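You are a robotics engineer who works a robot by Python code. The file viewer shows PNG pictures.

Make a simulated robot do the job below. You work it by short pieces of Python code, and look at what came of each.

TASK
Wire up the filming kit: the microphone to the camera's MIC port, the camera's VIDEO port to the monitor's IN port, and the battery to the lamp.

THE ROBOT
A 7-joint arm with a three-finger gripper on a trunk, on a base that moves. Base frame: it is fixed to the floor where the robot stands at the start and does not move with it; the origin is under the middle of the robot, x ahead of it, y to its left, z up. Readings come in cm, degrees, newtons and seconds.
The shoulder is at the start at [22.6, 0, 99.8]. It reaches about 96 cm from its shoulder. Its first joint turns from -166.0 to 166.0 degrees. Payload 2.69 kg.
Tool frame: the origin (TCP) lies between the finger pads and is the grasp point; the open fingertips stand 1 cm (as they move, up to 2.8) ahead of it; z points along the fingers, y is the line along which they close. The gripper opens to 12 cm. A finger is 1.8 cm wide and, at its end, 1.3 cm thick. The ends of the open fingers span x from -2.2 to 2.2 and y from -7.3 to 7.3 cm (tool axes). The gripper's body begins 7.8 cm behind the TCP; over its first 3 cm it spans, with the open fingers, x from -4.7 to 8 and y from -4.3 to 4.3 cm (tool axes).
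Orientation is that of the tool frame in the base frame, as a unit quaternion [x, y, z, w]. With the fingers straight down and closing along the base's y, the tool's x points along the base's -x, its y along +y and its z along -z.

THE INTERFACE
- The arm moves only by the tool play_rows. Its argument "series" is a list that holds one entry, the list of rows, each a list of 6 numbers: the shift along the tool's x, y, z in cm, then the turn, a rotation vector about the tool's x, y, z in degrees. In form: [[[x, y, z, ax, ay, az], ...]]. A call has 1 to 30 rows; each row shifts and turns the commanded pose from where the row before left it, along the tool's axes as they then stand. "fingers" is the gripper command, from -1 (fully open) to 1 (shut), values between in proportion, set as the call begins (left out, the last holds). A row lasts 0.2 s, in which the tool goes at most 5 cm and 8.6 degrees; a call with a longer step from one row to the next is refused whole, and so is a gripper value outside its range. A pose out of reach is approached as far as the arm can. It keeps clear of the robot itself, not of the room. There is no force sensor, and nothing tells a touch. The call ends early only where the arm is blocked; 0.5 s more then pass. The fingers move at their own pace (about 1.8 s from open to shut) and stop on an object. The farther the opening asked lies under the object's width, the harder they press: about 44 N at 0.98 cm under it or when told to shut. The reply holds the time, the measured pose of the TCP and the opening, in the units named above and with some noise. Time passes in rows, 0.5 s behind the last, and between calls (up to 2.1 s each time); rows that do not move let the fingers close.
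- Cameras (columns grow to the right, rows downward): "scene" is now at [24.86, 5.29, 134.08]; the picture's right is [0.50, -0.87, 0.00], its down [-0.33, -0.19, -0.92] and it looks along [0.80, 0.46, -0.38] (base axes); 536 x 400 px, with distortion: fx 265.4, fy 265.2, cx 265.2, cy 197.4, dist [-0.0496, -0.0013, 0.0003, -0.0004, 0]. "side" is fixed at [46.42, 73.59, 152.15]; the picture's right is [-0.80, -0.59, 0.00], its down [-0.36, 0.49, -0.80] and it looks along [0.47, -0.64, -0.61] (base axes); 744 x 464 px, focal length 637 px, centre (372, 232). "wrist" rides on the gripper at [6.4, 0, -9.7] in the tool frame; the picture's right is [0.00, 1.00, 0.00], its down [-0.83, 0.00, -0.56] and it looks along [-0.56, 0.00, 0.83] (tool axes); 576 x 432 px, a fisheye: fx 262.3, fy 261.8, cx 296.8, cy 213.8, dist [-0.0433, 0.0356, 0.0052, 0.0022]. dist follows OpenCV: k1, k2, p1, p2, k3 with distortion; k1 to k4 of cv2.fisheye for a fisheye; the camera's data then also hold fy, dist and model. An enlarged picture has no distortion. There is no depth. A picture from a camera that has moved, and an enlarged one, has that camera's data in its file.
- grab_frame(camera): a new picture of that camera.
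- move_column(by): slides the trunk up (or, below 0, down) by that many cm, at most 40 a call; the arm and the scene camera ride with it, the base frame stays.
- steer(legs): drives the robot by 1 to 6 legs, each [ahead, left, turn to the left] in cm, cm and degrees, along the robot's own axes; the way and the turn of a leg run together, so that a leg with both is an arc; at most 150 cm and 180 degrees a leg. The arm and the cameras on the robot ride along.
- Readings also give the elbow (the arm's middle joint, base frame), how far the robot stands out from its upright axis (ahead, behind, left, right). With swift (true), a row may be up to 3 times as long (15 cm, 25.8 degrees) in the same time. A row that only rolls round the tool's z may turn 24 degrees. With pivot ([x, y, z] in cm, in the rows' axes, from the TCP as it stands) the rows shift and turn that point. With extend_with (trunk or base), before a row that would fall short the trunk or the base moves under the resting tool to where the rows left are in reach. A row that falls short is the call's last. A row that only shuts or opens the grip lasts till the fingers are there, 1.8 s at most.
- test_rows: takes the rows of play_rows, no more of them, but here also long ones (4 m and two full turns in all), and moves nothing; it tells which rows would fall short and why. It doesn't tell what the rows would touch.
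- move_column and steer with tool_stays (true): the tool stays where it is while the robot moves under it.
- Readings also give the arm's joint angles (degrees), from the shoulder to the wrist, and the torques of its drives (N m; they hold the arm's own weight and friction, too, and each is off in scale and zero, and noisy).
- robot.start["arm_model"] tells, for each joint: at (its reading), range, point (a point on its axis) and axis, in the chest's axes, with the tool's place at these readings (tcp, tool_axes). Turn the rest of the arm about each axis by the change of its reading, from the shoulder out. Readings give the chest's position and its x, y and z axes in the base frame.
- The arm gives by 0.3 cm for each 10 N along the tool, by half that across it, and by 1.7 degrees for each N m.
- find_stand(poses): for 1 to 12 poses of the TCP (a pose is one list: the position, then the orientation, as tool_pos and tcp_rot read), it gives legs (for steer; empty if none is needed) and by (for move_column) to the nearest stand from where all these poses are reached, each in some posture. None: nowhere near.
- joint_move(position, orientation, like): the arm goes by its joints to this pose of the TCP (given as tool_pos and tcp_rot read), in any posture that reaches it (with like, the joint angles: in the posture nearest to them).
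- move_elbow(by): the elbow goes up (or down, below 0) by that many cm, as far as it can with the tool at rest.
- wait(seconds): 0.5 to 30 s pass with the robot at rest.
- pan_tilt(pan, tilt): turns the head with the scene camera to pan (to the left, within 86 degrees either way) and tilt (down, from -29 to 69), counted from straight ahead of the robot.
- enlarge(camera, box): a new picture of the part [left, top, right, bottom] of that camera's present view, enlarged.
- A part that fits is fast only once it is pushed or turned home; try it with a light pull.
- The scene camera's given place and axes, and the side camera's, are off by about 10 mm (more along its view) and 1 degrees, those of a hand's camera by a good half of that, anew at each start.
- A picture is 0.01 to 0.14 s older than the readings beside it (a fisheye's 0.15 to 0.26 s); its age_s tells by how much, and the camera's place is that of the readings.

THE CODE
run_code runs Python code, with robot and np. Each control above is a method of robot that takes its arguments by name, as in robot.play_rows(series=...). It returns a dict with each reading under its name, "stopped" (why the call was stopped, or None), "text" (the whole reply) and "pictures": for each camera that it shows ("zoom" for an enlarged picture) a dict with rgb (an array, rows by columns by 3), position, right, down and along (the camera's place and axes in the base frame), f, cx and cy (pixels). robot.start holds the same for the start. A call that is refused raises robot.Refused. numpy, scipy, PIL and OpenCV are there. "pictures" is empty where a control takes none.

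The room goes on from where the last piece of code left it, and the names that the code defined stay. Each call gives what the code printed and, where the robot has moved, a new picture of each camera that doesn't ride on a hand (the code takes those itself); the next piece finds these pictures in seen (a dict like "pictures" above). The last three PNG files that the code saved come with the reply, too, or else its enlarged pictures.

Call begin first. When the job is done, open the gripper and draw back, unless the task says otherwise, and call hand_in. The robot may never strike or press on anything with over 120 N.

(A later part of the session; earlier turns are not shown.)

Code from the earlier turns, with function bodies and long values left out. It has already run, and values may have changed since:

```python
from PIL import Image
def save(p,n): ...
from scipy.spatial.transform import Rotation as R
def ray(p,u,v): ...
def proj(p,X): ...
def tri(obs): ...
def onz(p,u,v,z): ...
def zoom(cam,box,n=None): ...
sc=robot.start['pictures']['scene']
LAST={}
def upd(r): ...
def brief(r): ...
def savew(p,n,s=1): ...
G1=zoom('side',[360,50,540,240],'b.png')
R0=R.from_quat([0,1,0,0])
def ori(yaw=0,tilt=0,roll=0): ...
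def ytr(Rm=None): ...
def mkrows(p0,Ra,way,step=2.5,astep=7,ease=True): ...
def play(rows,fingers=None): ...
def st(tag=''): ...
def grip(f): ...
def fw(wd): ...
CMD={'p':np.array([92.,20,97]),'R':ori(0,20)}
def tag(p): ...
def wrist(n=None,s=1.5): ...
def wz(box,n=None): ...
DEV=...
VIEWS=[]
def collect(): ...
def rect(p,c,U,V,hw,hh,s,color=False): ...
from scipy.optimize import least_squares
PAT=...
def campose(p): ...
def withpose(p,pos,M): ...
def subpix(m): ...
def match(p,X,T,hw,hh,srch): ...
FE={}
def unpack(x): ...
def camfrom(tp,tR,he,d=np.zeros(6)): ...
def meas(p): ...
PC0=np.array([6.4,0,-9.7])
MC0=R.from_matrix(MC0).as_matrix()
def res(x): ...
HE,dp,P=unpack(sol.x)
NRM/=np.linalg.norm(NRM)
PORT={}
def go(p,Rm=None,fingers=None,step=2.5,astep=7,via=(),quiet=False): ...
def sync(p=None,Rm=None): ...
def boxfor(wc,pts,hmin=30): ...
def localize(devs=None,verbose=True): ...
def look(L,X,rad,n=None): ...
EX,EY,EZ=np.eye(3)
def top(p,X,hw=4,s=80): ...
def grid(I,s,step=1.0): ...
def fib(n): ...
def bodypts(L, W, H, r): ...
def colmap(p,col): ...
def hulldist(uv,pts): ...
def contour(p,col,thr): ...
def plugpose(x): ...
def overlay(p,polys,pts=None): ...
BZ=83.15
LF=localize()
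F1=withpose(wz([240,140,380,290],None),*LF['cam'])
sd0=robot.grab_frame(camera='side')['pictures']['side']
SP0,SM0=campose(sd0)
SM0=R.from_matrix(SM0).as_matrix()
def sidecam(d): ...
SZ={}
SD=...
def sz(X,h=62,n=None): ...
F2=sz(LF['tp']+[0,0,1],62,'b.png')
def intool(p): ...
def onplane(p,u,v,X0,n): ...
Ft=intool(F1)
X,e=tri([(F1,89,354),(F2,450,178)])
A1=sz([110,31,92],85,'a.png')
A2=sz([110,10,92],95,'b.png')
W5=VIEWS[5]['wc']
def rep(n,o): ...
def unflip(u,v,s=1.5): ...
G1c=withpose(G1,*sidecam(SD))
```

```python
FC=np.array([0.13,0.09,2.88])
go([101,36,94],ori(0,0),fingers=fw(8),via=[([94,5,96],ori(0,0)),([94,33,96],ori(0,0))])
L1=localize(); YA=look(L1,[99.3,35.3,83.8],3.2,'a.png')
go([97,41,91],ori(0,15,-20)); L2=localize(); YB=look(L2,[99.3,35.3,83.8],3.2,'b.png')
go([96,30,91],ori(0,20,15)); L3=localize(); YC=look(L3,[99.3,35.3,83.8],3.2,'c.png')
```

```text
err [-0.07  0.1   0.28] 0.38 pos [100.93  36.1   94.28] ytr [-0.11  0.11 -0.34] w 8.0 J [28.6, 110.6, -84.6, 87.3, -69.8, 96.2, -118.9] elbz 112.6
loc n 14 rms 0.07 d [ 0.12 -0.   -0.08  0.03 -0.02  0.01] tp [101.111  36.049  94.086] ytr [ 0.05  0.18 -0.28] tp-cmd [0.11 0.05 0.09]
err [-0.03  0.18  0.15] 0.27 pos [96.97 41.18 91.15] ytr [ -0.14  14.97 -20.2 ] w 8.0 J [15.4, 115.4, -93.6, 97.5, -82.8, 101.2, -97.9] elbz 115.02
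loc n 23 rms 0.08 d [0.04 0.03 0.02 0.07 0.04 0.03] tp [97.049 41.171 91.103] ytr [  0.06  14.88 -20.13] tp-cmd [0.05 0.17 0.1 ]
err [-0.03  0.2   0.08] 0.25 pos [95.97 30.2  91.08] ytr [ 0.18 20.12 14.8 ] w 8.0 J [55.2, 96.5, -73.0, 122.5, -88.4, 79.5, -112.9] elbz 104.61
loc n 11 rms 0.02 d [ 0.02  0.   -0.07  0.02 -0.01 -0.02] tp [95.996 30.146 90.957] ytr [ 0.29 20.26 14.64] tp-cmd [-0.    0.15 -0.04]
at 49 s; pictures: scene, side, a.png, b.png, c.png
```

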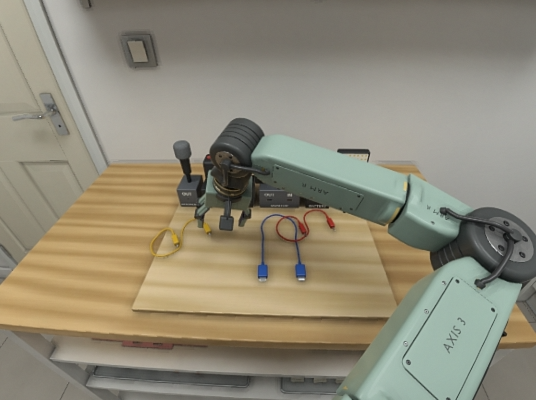

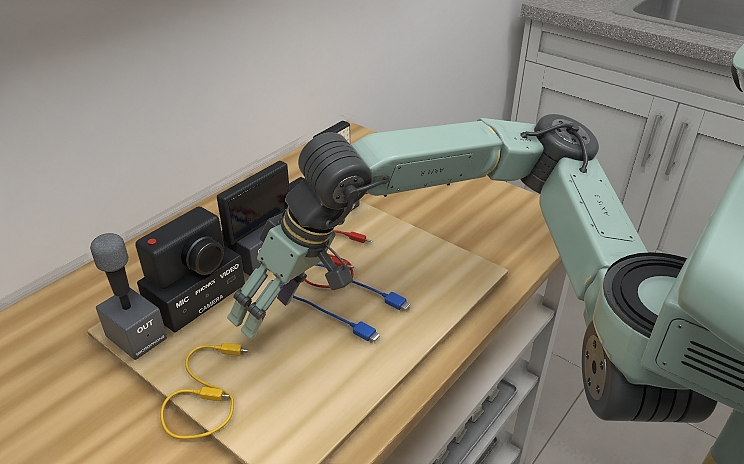

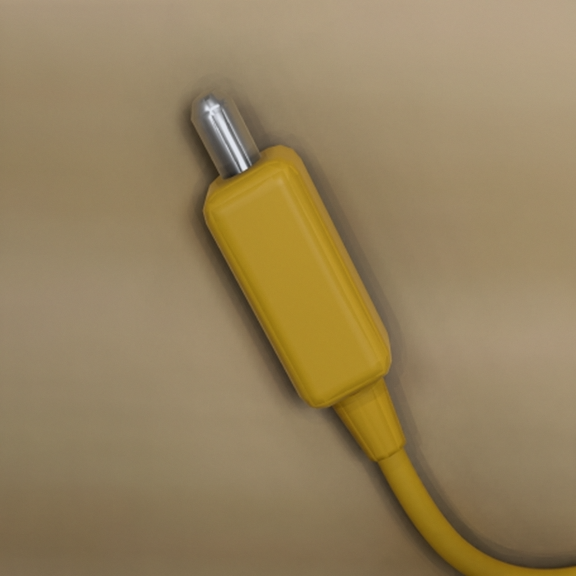

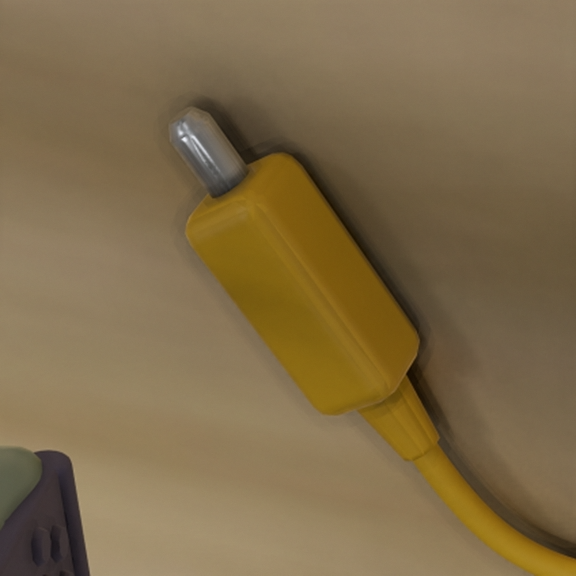

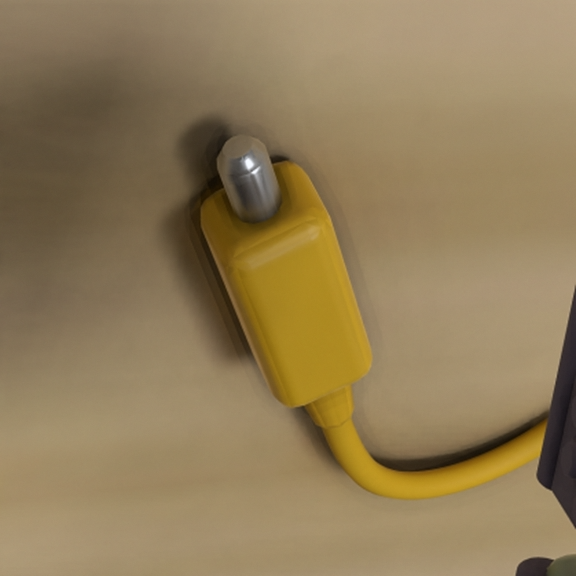

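```python
print([np.round(colmap(YA,'yellow')[y,x],2) for x,y in [(300,280),(215,260),(450,270)]],[np.round(colmap(YB,'yellow')[y,x],2) for x,y in [(340,250),(260,300),(420,290),(100,300)]])
THR={'red':0.04,'yellow':0.12,'blue':0.1}
def fitplug(views,col,x,free,tols=(25,12,6,3),show=None):
    x=np.array(x,float); CS=[contour(p,col,THR[col]) for p in views]; free=list(free)
    def full(y): z=x.copy(); z[free]=y; return z
    for tol in tols:
        o,Rp=plugpose(x); sel=[c[np.abs(hulldist(proj(p,o+Rp.apply(bodypts(*x[6:]))),c))<tol] for p,c in zip(views,CS)]
        def rs(y):
            z=full(y); o,Rp=plugpose(z); B=o+Rp.apply(bodypts(*z[6:]))
            return np.concatenate([hulldist(proj(p,B),c) for p,c in zip(views,sel)])
        s=least_squares(rs,x[free],loss='cauchy',f_scale=max(1,tol/6)); x=full(s.x)
    print('fit',x,'rms %.2f'%s.fun.std(),[len(c) for c in sel])
    if show:
        o,Rp=plugpose(x); ims=[overlay(p,[o+Rp.apply(bodypts(*x[6:]))]) for p in views]; H=max(i.shape[0] for i in ims)
        Image.fromarray(np.hstack([np.pad(i,((0,H-i.shape[0]),(0,0),(0,0))) for i in ims])).save(show)
    return x
tip,e=tri([(YA,207,102),(YB,182,119),(YC,241,151)]); print(tip,e)
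sr,e=tri([(YA,390,450),(YB,426,448),(YC,336,416)]); print(sr,e)
a=(tip-sr)/np.linalg.norm(tip-sr)
YEL1=fitplug([YA,YB,YC],'yellow',np.r_[tip-a*1.0,np.degrees(np.arctan2(a[1],a[0])),0,0,3,1.3,1.3,.3],range(10),show='a.png')
o,Rp=plugpose(YEL1); print(Rp.inv().apply(tip-o),Rp.inv().apply(sr-o))
# cable lengths from the side picture
sdc=withpose(sd0,*sidecam(SD))
def plen(pts):
    X=np.array([onz(sdc,u,v,BZ+.2) for u,v in pts]); return np.linalg.norm(np.diff(X,axis=0),axis=1).sum()
print('yellow',plen([(216,347),(203,346),(192,351),(187,362),(192,375),(207,384),(224,391),(233,400),(232,413),(222,427),(205,435),(185,437),(169,433),(162,419),(165,403),(175,393),(187,391),(196,392)]))
print('blue',plen([(351,324),(332,315),(314,305),(292,296),(283,284),(286,272),(302,265),(318,264),(333,269),(350,281),(370,289),(383,295)]))
```

```text
[np.float32(0.16), np.float32(-0.18), np.float32(-0.21)] [np.float32(0.32), np.float32(0.29), np.float32(-0.18), np.float32(-0.22)]
[97.06  34.341 83.848] [0.027, 0.023, 0.016]
[101.365  36.636  83.854] [0.029, 0.04, 0.046]
fit [  97.946   34.757   83.754 -152.276    0.306    5.65     2.832    1.244    1.18     0.196] rms 1.27 [350, 315, 184]
[ 0.976 -0.034  0.103] [-3.902 -0.065  0.086]
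yellow 37.07716848463895
blue 36.50078993466835
at 49 s; pictures: a.png
```

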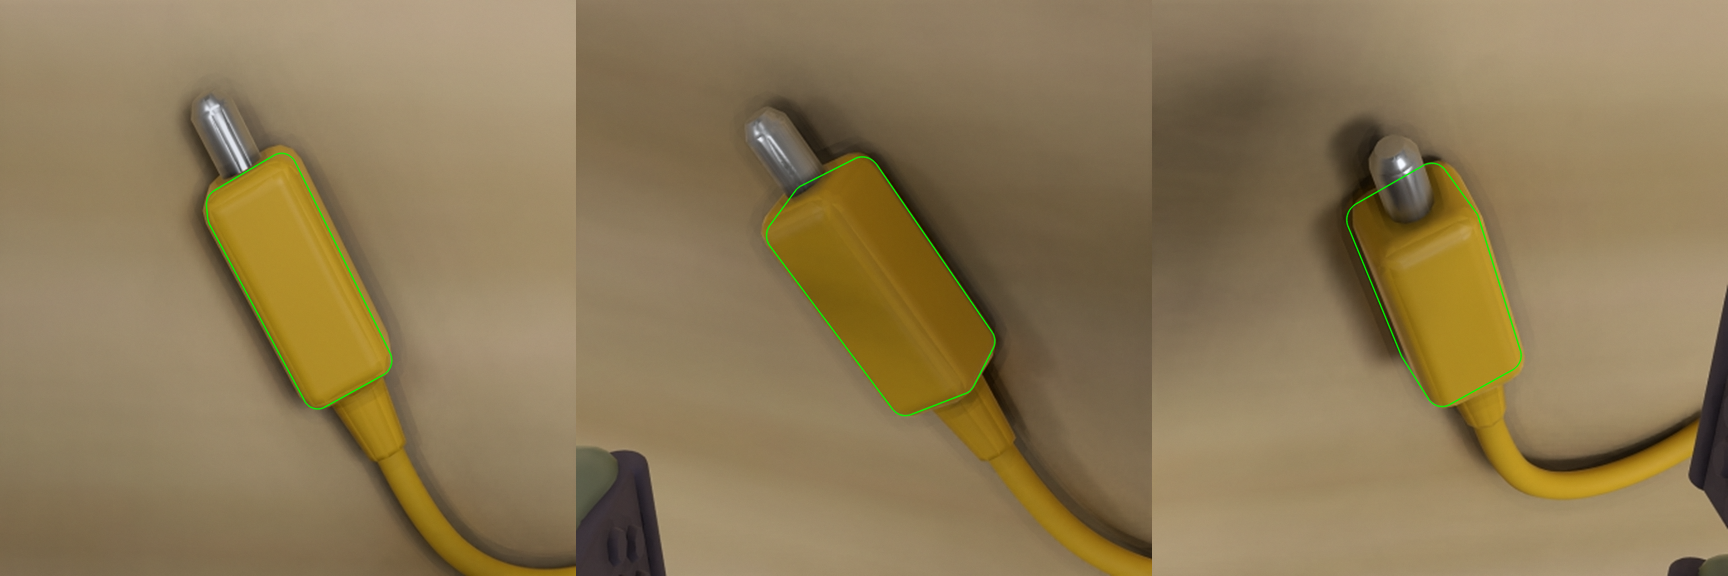

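```python
THR['yellow']=-0.06
YEL1=fitplug([YA,YB,YC],'yellow',np.r_[YEL1[:4],0,0,3,1.3,1.3,.3],range(10),show='a.png')
o,Rp=plugpose(YEL1); print(Rp.inv().apply(tip-o),Rp.inv().apply(sr-o))
def grasppose(x,front=2.3,tilt=0,clear=0.08,flip=False,bz=None):
    # front: horizontal distance from the fingertip centre to the plug's front face
    o,Rp=plugpose(x); yaw=x[3]; a=np.array([np.cos(np.radians(yaw)),np.sin(np.radians(yaw)),0])
    Rg=ori(yaw+(180 if flip else 0),tilt); c=o-a*front; c[2]=(BZ if bz is None else bz)+clear+2.2*abs(np.sin(np.radians(tilt)))
    return c-Rg.apply(FC),Rg
gp,gR=grasppose(YEL1,front=1.6,clear=0.15); print(gp)
rows=mkrows(CMD['p'],CMD['R'],[([94,33,97],ori(0,0)),([94,33,97],ori(-80,0)),([94,33,97],gR),(gp+[0,0,5],gR),(gp,gR)],step=10,astep=30)
print(robot.test_rows(series=[rows])['text'])
go([94,33,95],gR,fingers=fw(4),via=[([94,33,95],ori(0,0)),([94,33,95],ori(-80,0))])
go(gp+[0,0,4],gR)
wrist('b.png')
```

```text
fit [  97.829   34.72    83.763 -152.289    0.186    2.008    2.996    1.321    1.35     0.324] rms 1.00 [349, 346, 207]
[ 0.856 -0.019  0.089] [-4.022 -0.049  0.08 ]
[99.089 35.483 86.18 ]
every row is in reach
err [0.16 0.09 0.17] 0.31 pos [94.16 33.09 95.17] ytr [-152.46    0.17    0.2 ] w 4.01 J [39.2, 112.6, -79.1, 103.2, -65.5, 95.0, 40.0] elbz 114.08
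err [ 0.02 -0.06  0.16] 0.37 pos [99.11 35.42 90.34] ytr [-152.34    0.19    0.31] w 4.01 J [31.7, 108.8, -86.5, 94.5, -71.1, 92.1, 36.3] elbz 111.49
at 57 s; pictures: scene, side, a.png, b.png
```

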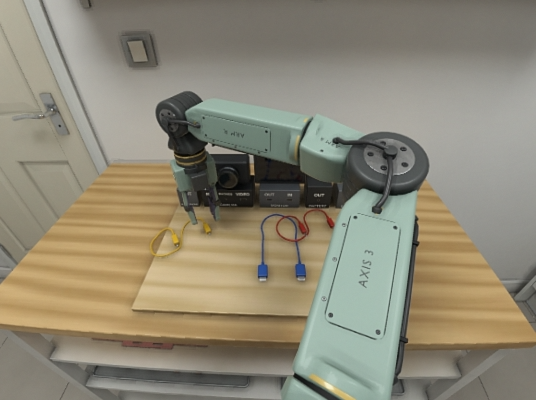

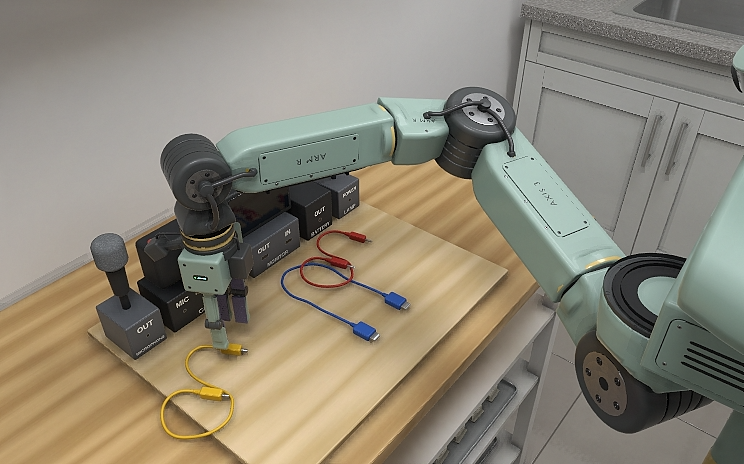

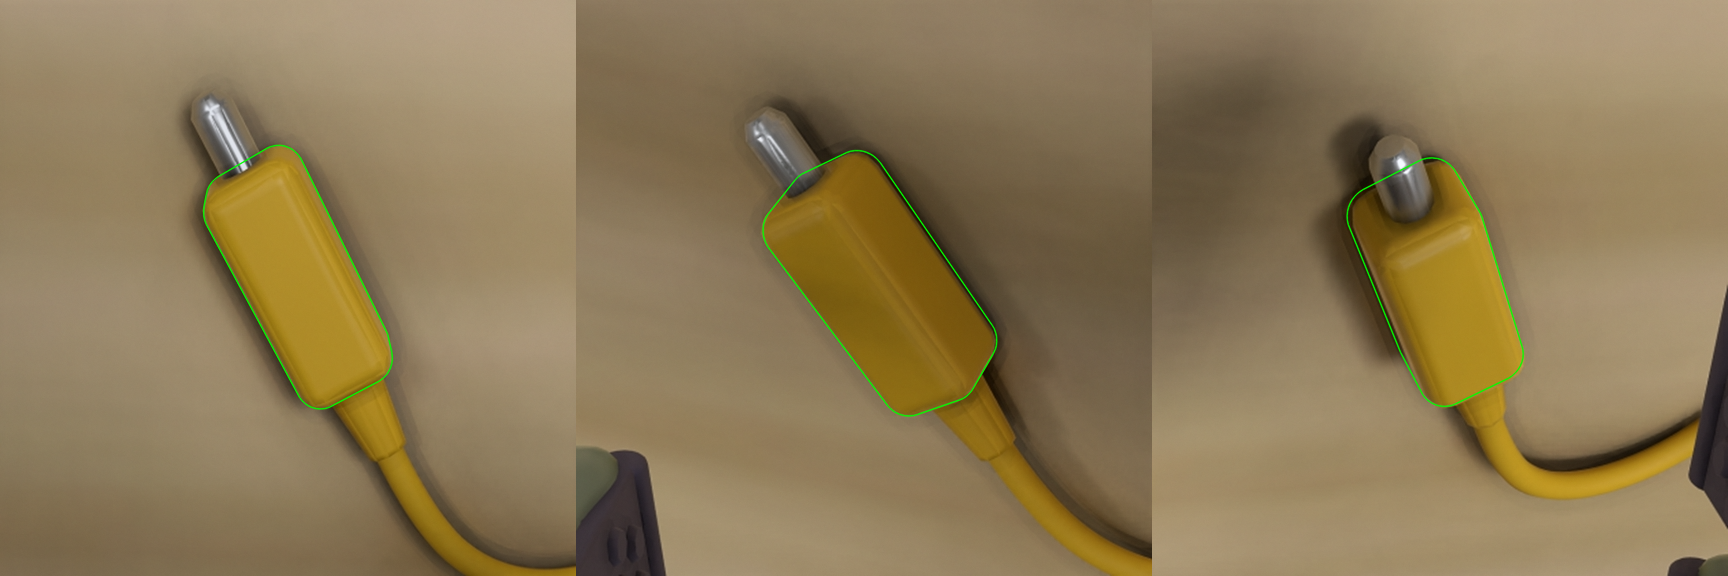

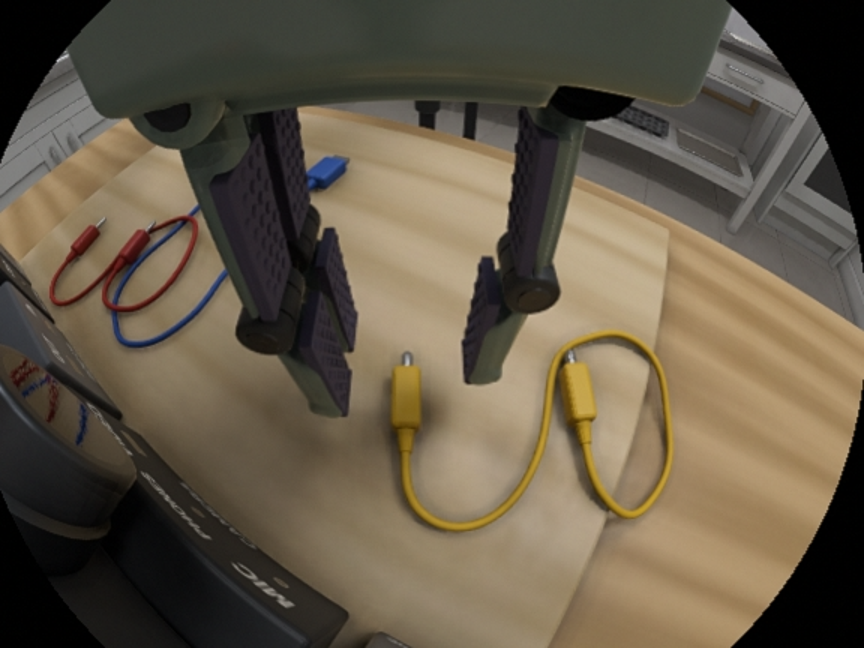

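```python
def quickloc():
    upd(robot.wait(seconds=0.5)); w=wrist(); m=meas(w); c=camfrom(*m,HE)
    return {'cam':c,'tp':m[0],'tR':m[1],'w':withpose(w,*c)}
def centre(x):
    o,Rp=plugpose(x); return o-Rp.apply([x[6]/2-0.3,0,0])
def relplug(x,L):
    o,Rp=plugpose(x); return L['tR'].inv().apply(o-L['tp'])-FC, np.degrees((L['tR'].inv()*Rp*R.from_euler('y',180,degrees=True).inv()).as_rotvec())
YD=[3.0,1.31,1.31,0.32]; RD=[2.98,1.19,1.2,0.3]
L=quickloc(); p=look(L,centre(YEL1),3)
x=fitplug([p],'yellow',np.r_[YEL1[:2],BZ+.65,YEL1[3],0,0,YD],[0,1,3]); print(relplug(x,L))
x=fitplug([p],'yellow',x,[0,1,2,3],show='a.png'); print(relplug(x,L))
go(gp+[0,0,0.6],gR,fingers=fw(3),step=1)
L=quickloc(); p=look(L,centre(YEL1),3)
x=fitplug([p],'yellow',np.r_[YEL1[:2],BZ+.65,YEL1[3],0,0,YD],[0,1,3]); print(relplug(x,L))
x=fitplug([p],'yellow',x,[0,1,2,3],show='b.png'); print(relplug(x,L))
sz(centre(YEL1)+[0,0,2],62,'c.png')
```

```text
fit [  97.865   34.563   83.8   -152.074    0.       0.       3.       1.31     1.31     0.32 ] rms 0.68 [441]
(array([-1.628,  0.006,  3.662]), array([ 0.314,  0.204, -0.169]))
fit [  97.886   34.575   83.844 -152.046    0.       0.       3.       1.31     1.31     0.32 ] rms 0.66 [444]
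(array([-1.604,  0.005,  3.618]), array([ 0.314,  0.204, -0.196]))
err [0.16 0.14 0.13] 0.37 pos [99.25 35.62 86.91] ytr [-152.34    0.19    0.31] w 2.99 J [31.6, 106.6, -89.1, 96.2, -73.6, 89.4, 37.2] elbz 110.03
fit [  97.955   34.658   83.8   -151.66     0.       0.       3.       1.31     1.31     0.32 ] rms 0.96 [384]
(array([-1.697,  0.098,  0.223]), array([ 0.31 ,  0.2  , -0.584]))
fit [  98.005   34.688   83.883 -151.751    0.       0.       3.       1.31     1.31     0.32 ] rms 1.03 [397]
(array([-1.639,  0.095,  0.14 ]), array([ 0.31 ,  0.199, -0.493]))
at 59 s; pictures: scene, side, a.png, b.png, c.png
```

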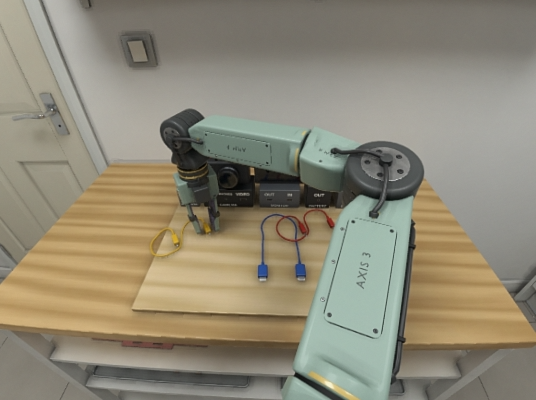

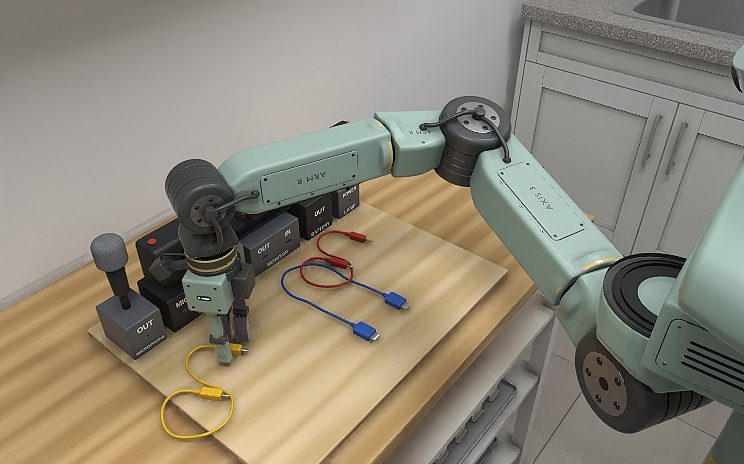

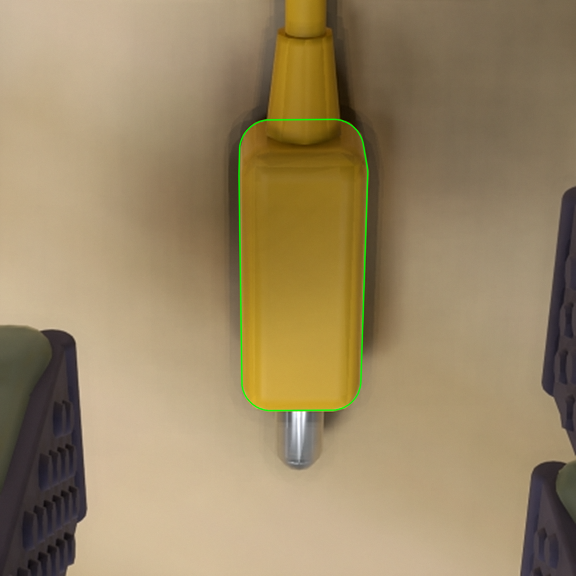

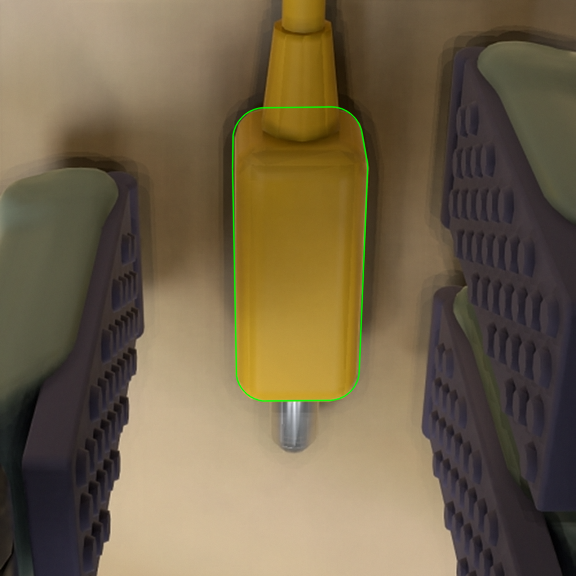

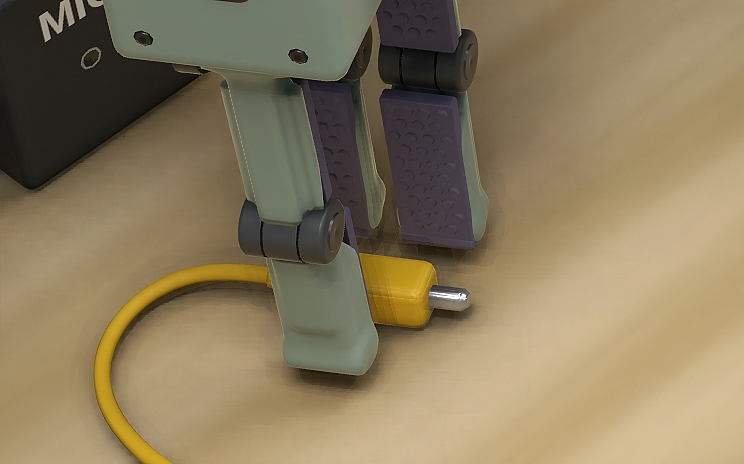

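```python
go(CMD['p']+CMD['R'].apply([0,0.08,0.68]),step=0.4)
grip(fw(0.7)); grip(fw(0.7))
def inhand(col,x0,free=(0,1,2,3,4),show=None,box=None):
    # plug pose in a tool-fixed upright frame H (x forward = -tool x, z up = -tool z), origin at the fingertip centre
    robot.wait(seconds=0.5)
    p=wz(box or [238,180,338,280]); pos=PC0+HE[:3]-FC; M=R.from_rotvec(np.radians(HE[3:])).as_matrix()@MC0
    T=R0.as_matrix(); p=withpose(p,T@pos,T@M)
    return fitplug([p],col,x0,free,tols=(12,6,3,2),show=show),p
x,p=inhand('yellow',np.r_[1.65,0,0.5,0,0,0,YD],(0,1,2,3),show='a.png')
go(CMD['p']+[0,0,3],step=1)
x,p=inhand('yellow',x,(0,1,2,3),show='b.png')
sz(centre(YEL1)+[0,3,2],90,'c.png')
```

```text
err [ 0.18 -0.02  0.12] 0.37 pos [99.31 35.39 86.22] ytr [-152.34    0.19    0.31] w 2.99 J [31.8, 106.1, -89.6, 96.5, -74.1, 88.9, 37.2] elbz 109.68
grip pos [99.3  35.38 86.21] ytr [-152.34    0.19    0.31] w 1.34 J [31.8, 106.1, -89.6, 96.6, -74.1, 88.9, 37.2] elbz 109.68
grip pos [99.31 35.39 86.21] ytr [-152.34    0.19    0.31] w 1.34 J [31.8, 106.1, -89.6, 96.6, -74.1, 88.9, 37.2] elbz 109.68
fit [ 1.77  -0.02   0.314 -0.458  0.     0.     3.     1.31   1.31   0.32 ] rms 0.78 [326]
err [ 0.02 -0.14  0.06] 0.38 pos [99.15 35.27 89.16] ytr [-152.46    0.08    0.33] w 1.34 J [31.9, 108.1, -87.4, 95.4, -71.8, 91.1, 36.6] elbz 111.08
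fit [ 1.903 -0.015  0.13   0.046  0.     0.     3.     1.31   1.31   0.32 ] rms 0.68 [326]
at 63 s; pictures: scene, side, a.png, b.png, c.png
```

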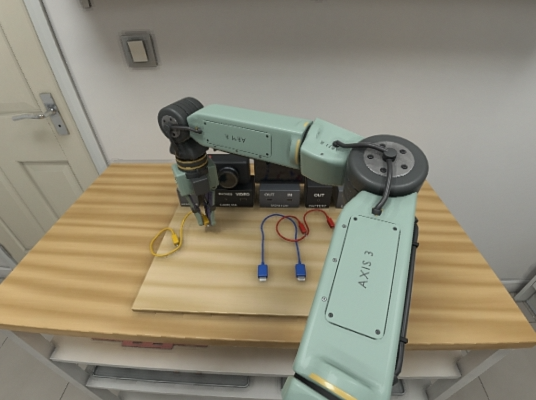

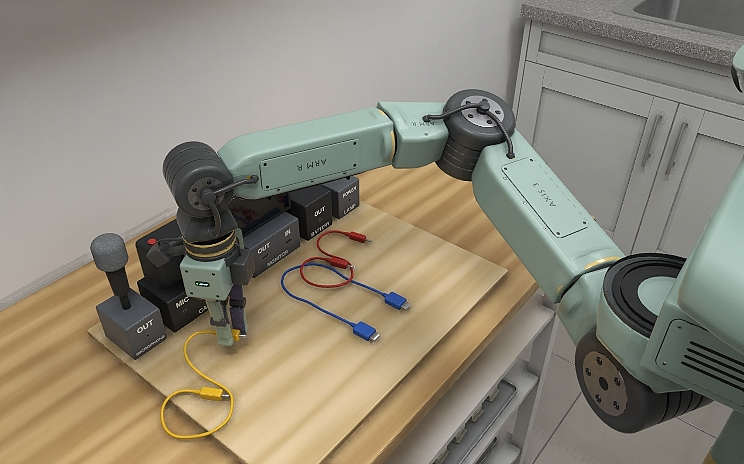

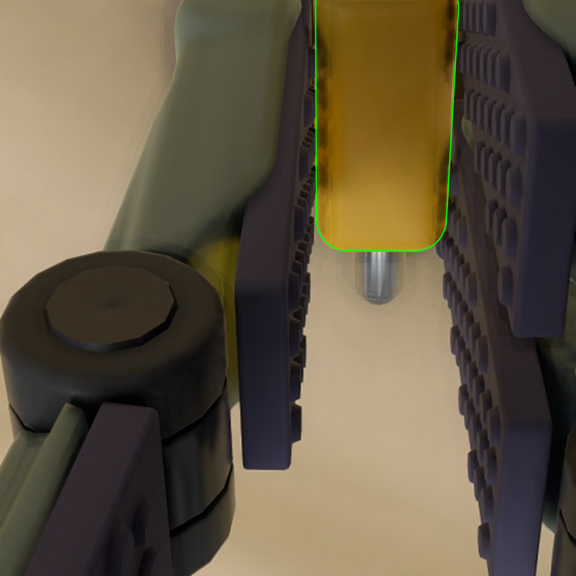

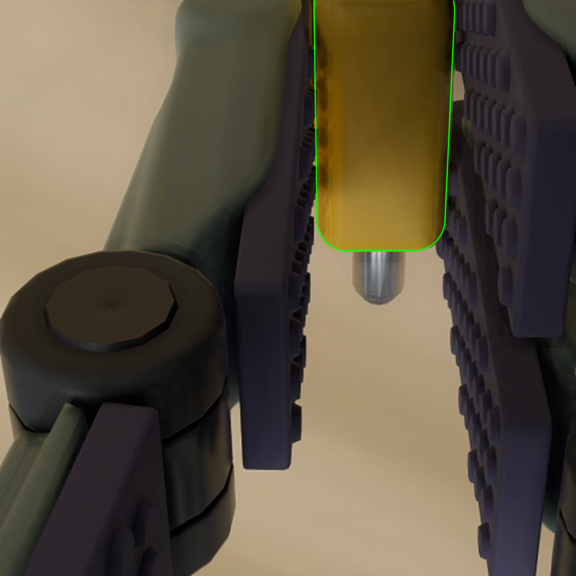

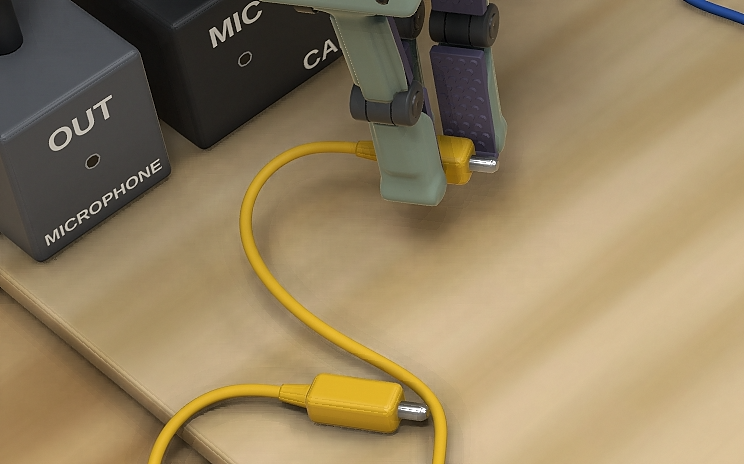

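```python
go([86,35,98],ori(-150,0),step=1.5,via=[([93,34,93],CMD['R'])])
zoom('side',[120,200,500,464],'a.png')
r=robot.pan_tilt(pan=0,tilt=5); save(r['pictures']['scene'],'b.png') if r['pictures'] else save(robot.grab_frame(camera='scene')['pictures']['scene'],'b.png')
scU=robot.grab_frame(camera='scene')['pictures']['scene']
r=robot.pan_tilt(pan=0,tilt=40)
```

```text
err [0.12 0.02 0.03] 0.53 pos [86.12 35.02 98.03] ytr [-150.2    -0.24    0.42] w 1.34 J [40.5, 112.6, -69.5, 113.9, -61.2, 98.2, 50.1] elbz 114.74
at 68 s; pictures: scene, side, a.png, b.png
```

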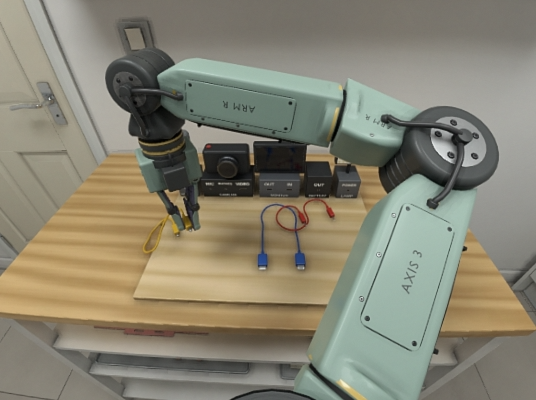

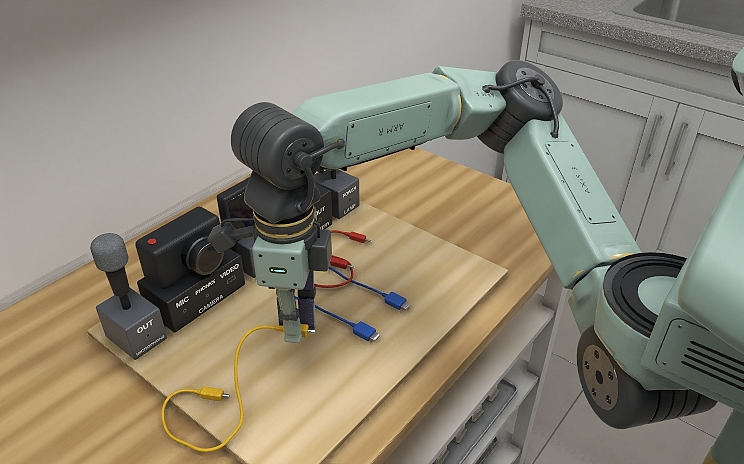

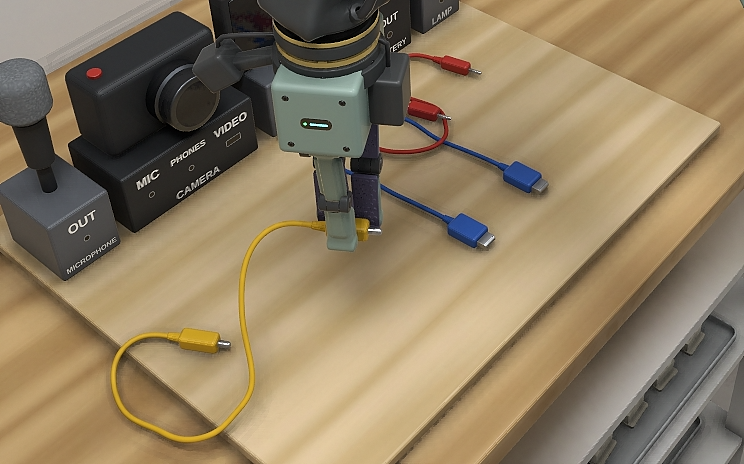

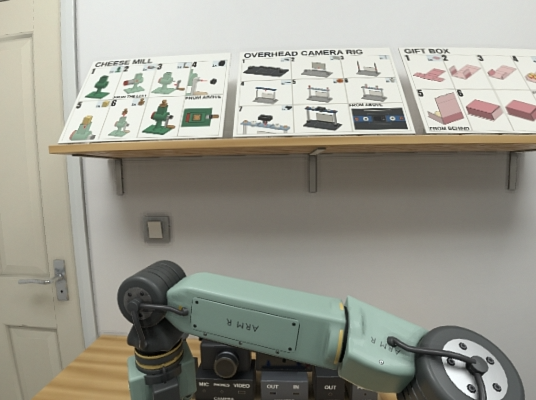

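```python
print('shelf',tri([(scU,49,150),(sc,229,61)]))
way=[([86,38,110],ori(-135,0)),([86,38,128],ori(-110,0)),([86,15,128],ori(-100,0)),([86,-8,128],ori(-90,0))]
print(robot.test_rows(series=[mkrows(CMD['p'],CMD['R'],way,step=8,astep=30)])['text'])
way=[([86,38,110],ori(-135,10)),([86,38,127],ori(-60,30)),([86,15,127],ori(-20,45)),([86,-8,127],ori(-20,45))]
print(robot.test_rows(series=[mkrows(CMD['p'],CMD['R'],way,step=8,astep=30)])['text'])
```

```text
shelf (array([121.881,  77.587, 144.218]), [0.419, 0.419])
would fall short: row 3, 4, 5, 6, 7, 8, 9, 10, 11 (row 3: joint 2, 6 at its end (1 is at the shoulder); short by 1.0 cm and 1.0 degrees; no clear posture reaches the last pose from here; it does with the tool turned by [-21.0, -21.0, 0.0] degrees about the base axes; with extend_with the robot looks for a place from which the rows are in reach)
would fall short: row 3, 4, 5, 6, 7, 8, 9, 10, 11 (row 3: joint 2, 6 at its end (1 is at the shoulder); short by 5.7 cm and 26.0 degrees; another posture of the arm reaches the last pose; with extend_with the robot looks for a place from which the rows are in reach)
at 68 s; pictures: scene, side
```

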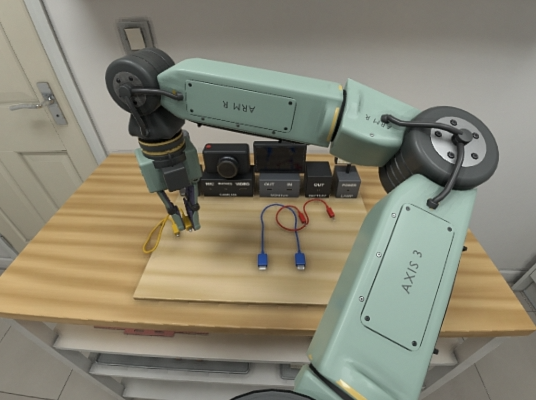

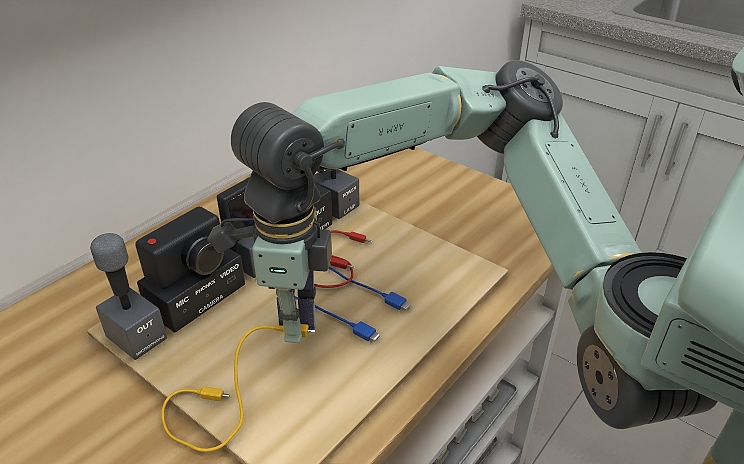

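```python
def test(way,step=8,astep=25):
    t=robot.test_rows(series=[mkrows(CMD['p'],CMD['R'],way,step=step,astep=astep)])['text']; print(t); return t.startswith('every')
for x0,tl in [(90,50),(93,60),(88,40)]:
    way=[([x0,38,102],ori(-70,0)),([x0,38,106],ori(10,15)),([x0,38,126],ori(25,tl)),([x0,15,126],ori(20,tl)),([x0,-8,126],ori(0,tl))]
    test(way)
```

```text
every row is in reach
every row is in reach
every row is in reach
at 68 s; pictures: scene, side
```

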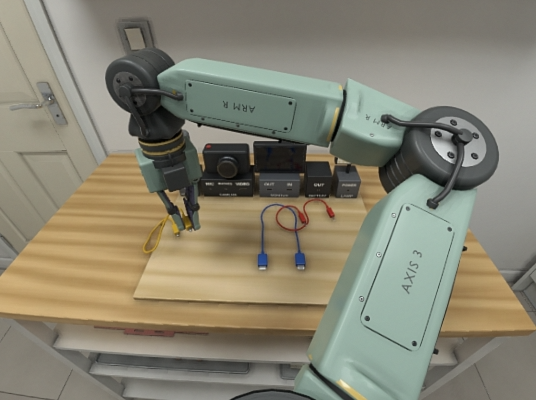

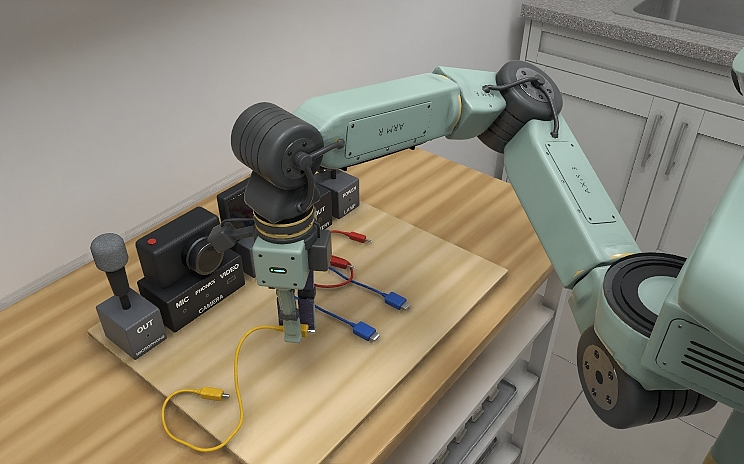

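```python
way=[([91,38,102],ori(-70,0)),([91,39,106],ori(10,15)),([93,40,128],ori(25,50))]
if test(way): go(way[-1][0],way[-1][1],via=way[:-1],step=1.2,astep=6)
upd(robot.wait(seconds=2))
```

```text
every row is in reach
err [-0.05  0.15  0.2 ] 0.27 pos [ 92.95  40.15 128.2 ] ytr [25.29 50.14 -0.36] w 1.34 J [34.8, 120.6, -41.2, 97.5, -89.6, 97.4, -130.7] elbz 120.52
at 81 s; pictures: scene, side
```

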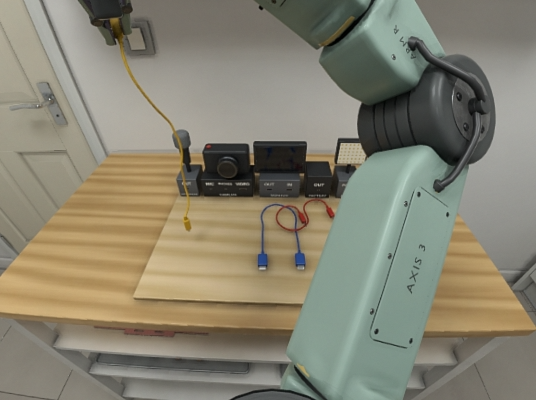

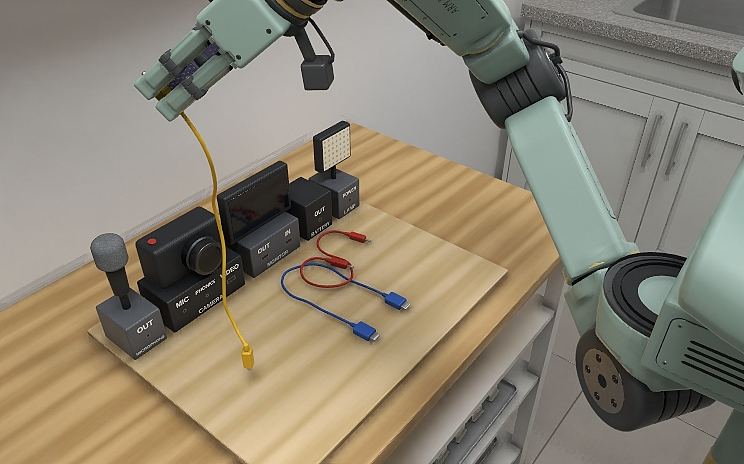

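```python
sc2=seen['scene']; sd2=withpose(seen['side'],*sidecam(SD))
print(tri([(sc2,188,231),(sd2,250,371)]))
way=[([93,40,131],ori(25,50)),([93,15,131],ori(15,55)),([93,-8,131],ori(-10,55)),([99,-20,130],ori(-20,50))]
if test(way): go(way[-1][0],way[-1][1],via=way[:-1],step=1.0,astep=6)
upd(robot.wait(seconds=2))
```

```text
(array([93.28 , 37.525, 85.776]), [0.449, 0.449])
every row is in reach
err [-0.04  0.11  0.75] 0.79 pos [ 98.96 -19.89 130.75] ytr [-19.27  50.48  -0.98] w 1.34 J [73.8, 113.4, -39.9, 62.6, -104.2, 95.3, -167.9] elbz 116.28
   !! large error
at 97 s; pictures: scene, side
```

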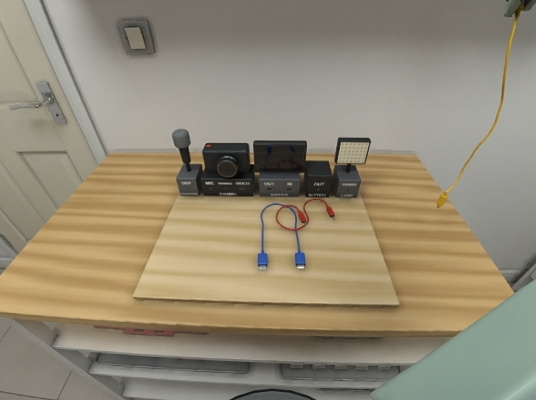

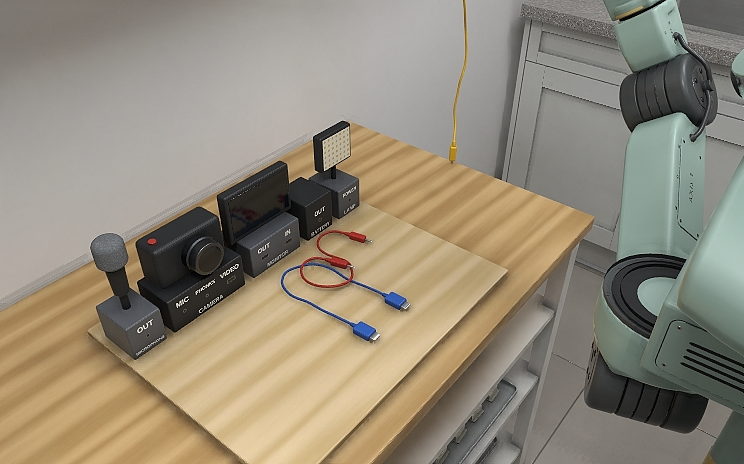

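```python
print(LAST['r']['text'])
sc2=seen['scene']; sd2=withpose(seen['side'],*sidecam(SD))
print(tri([(sc2,437,207),(sd2,452,164)]), onz(sd2,594,217,82.1), onz(sd2,355,122,82.1))
sync()
way=[([99,-16,126],ori(-25,45)),([97,-16,123],ori(-25,42)),([87,-17,111],ori(-25,25))]
if test(way): go(way[-1][0],way[-1][1],via=way[:-1],step=0.8,astep=6)
```

```text
time: 96.9
tool_pos: [98.93, -19.87, 130.73]
tcp_rot: [0.156, 0.891, -0.079, 0.419]
width: 1.34
joint angles: [73.9, 113.3, -39.8, 62.7, -104.1, 95.4, -167.9]
joint torques: [-0.38, 19.99, 5.65, 0.02, -0.51, -1.25, 0.06]
elbow: [60.85, -10.36, 116.5]
trunk travel left (down, up): [-57.5, 3.8]
robot x, y, heading: [27.01, 19.45, 0.3]
stands out: [75.7, 30.6, 30.6, 42.3]
chest position: [39.54, 19.36, 99.61]
chest axes: [[1.0, 0.0039, 0.0], [-0.0039, 1.0, 0.0], [0.0, 0.0, 1.0]]
head pan, tilt: [0.1, 40.0]
(array([ 96.424, -19.644,  89.866]), [0.882, 0.882]) [ 70.372 -29.309  82.1  ] [129.612 -32.387  82.1  ]
every row is in reach
err [-0.09 -0.03 -0.19] 0.37 pos [ 86.91 -17.03 110.81] ytr [-25.01  24.77   0.29] w 1.34 J [96.4, 104.6, -53.0, 95.0, -82.8, 102.8, -150.4] elbz 110.96
at 106 s; pictures: scene, side
```

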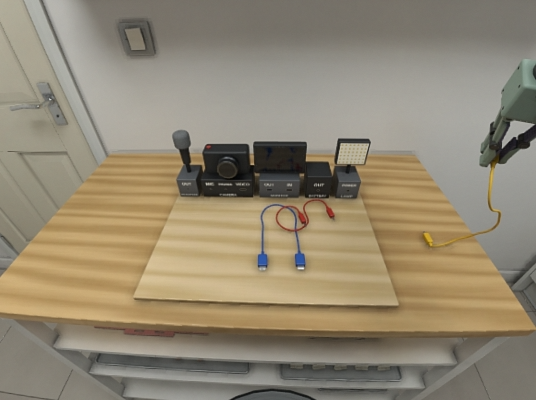

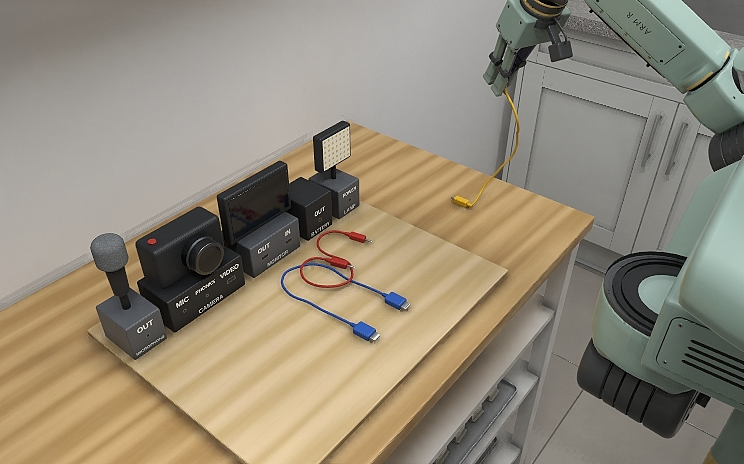

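```python
way=[([88,-10,102],ori(-10,15)),([96,-10,93],ori(0,0))]
if test(way): go(way[-1][0],way[-1][1],via=way[:-1],step=0.8,astep=6)
wrist('a.png'); zoom('side',[380,130,560,260],'b.png')
```

```text
every row is in reach
err [-0.22  0.05 -0.12] 0.34 pos [95.78 -9.95 92.88] ytr [ 0.23 -0.23 -0.11] w 1.34 J [77.3, 102.7, -78.9, 86.5, -77.7, 101.8, -168.3] elbz 108.39
at 113 s; pictures: scene, side, a.png, b.png
```

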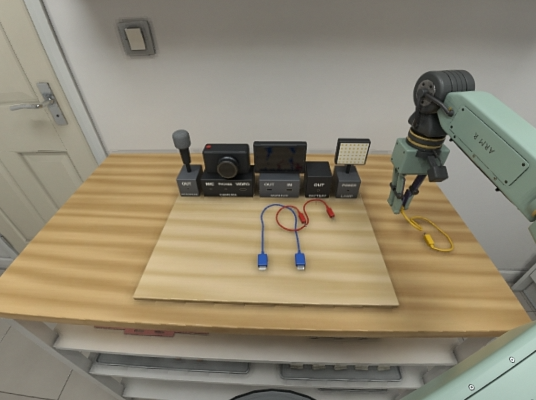

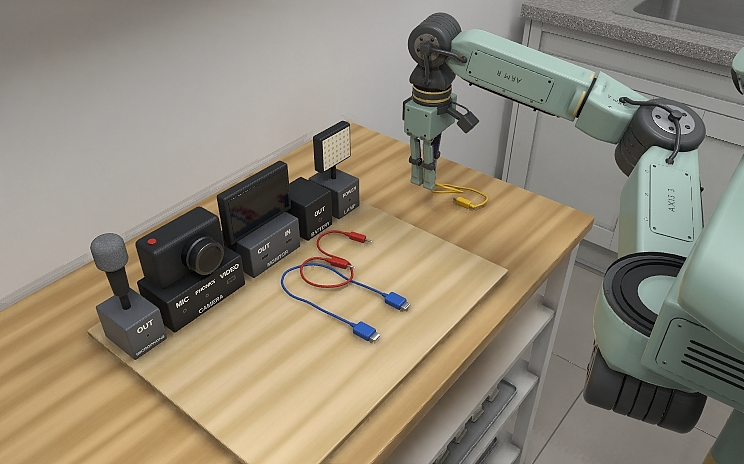

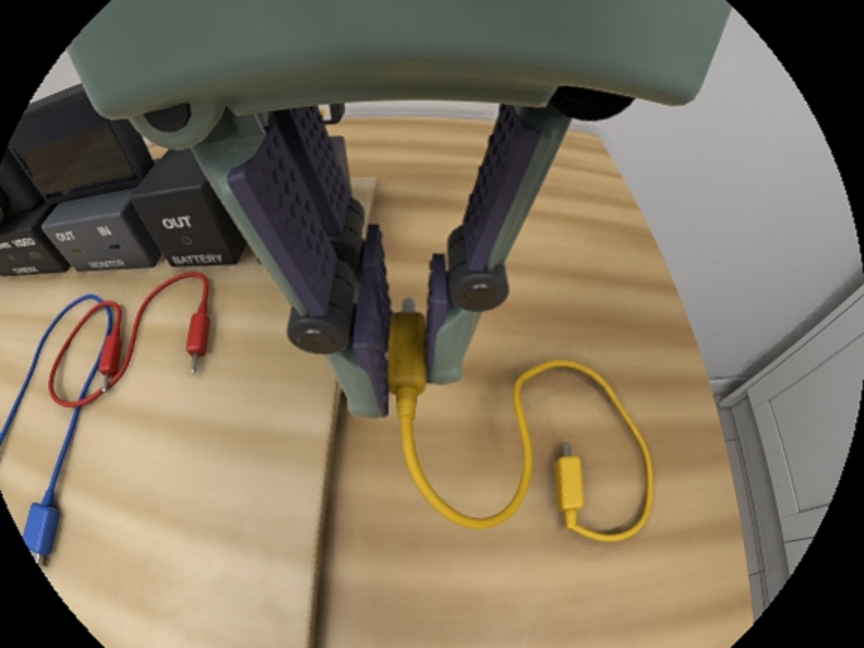

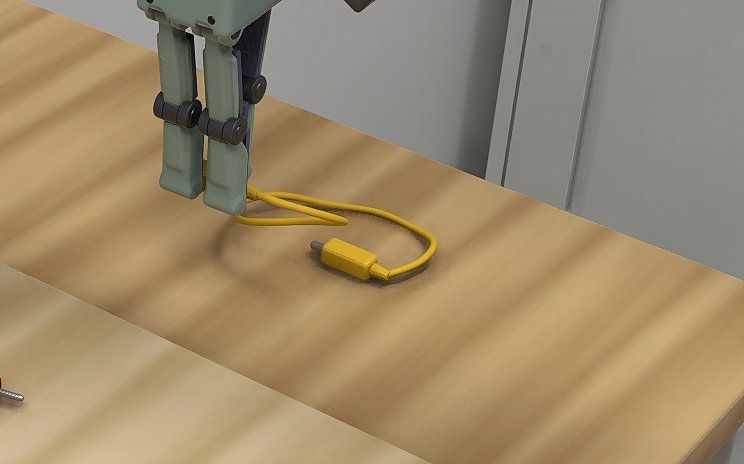

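```python
sync(np.array([95.85,-9.95,92.9]),ori(0,0))
go([95,-2,90],ori(0,0),step=0.8)
L=localize()
go([95,-2,86.25+CMD['p'][2]-L['tp'][2]],step=0.5)
L=localize()
```

```text
err [-0.1  -0.08 -0.07] 0.38 pos [94.9  -2.08 89.93] ytr [ 0.34 -0.11  0.11] w 1.34 J [76.5, 101.1, -79.4, 99.1, -77.0, 98.5, -155.4] elbz 107.55
loc n 10 rms 0.06 d [ 0.06  0.03 -0.11  0.06 -0.01 -0.06] tp [94.953 -2.034 89.856] ytr [ 0.33 -0.11  0.33] tp-cmd [-0.05 -0.03 -0.14]
err [-0.09  0.04 -0.  ] 0.47 pos [94.91 -1.96 86.39] ytr [ 0.34 -0.23  0.23] w 1.34 J [76.8, 98.5, -82.2, 101.0, -79.8, 95.9, -154.7] elbz 105.73
loc n 5 rms 0.03 d [ 0.04 -0.03 -0.01  0.04  0.01 -0.07] tp [94.976 -1.916 86.358] ytr [ 0.34 -0.16  0.3 ] tp-cmd [-0.02  0.08 -0.04]
at 118 s; pictures: scene, side, 256_zoom.png, 260_zoom.png, 261_zoom.png
```

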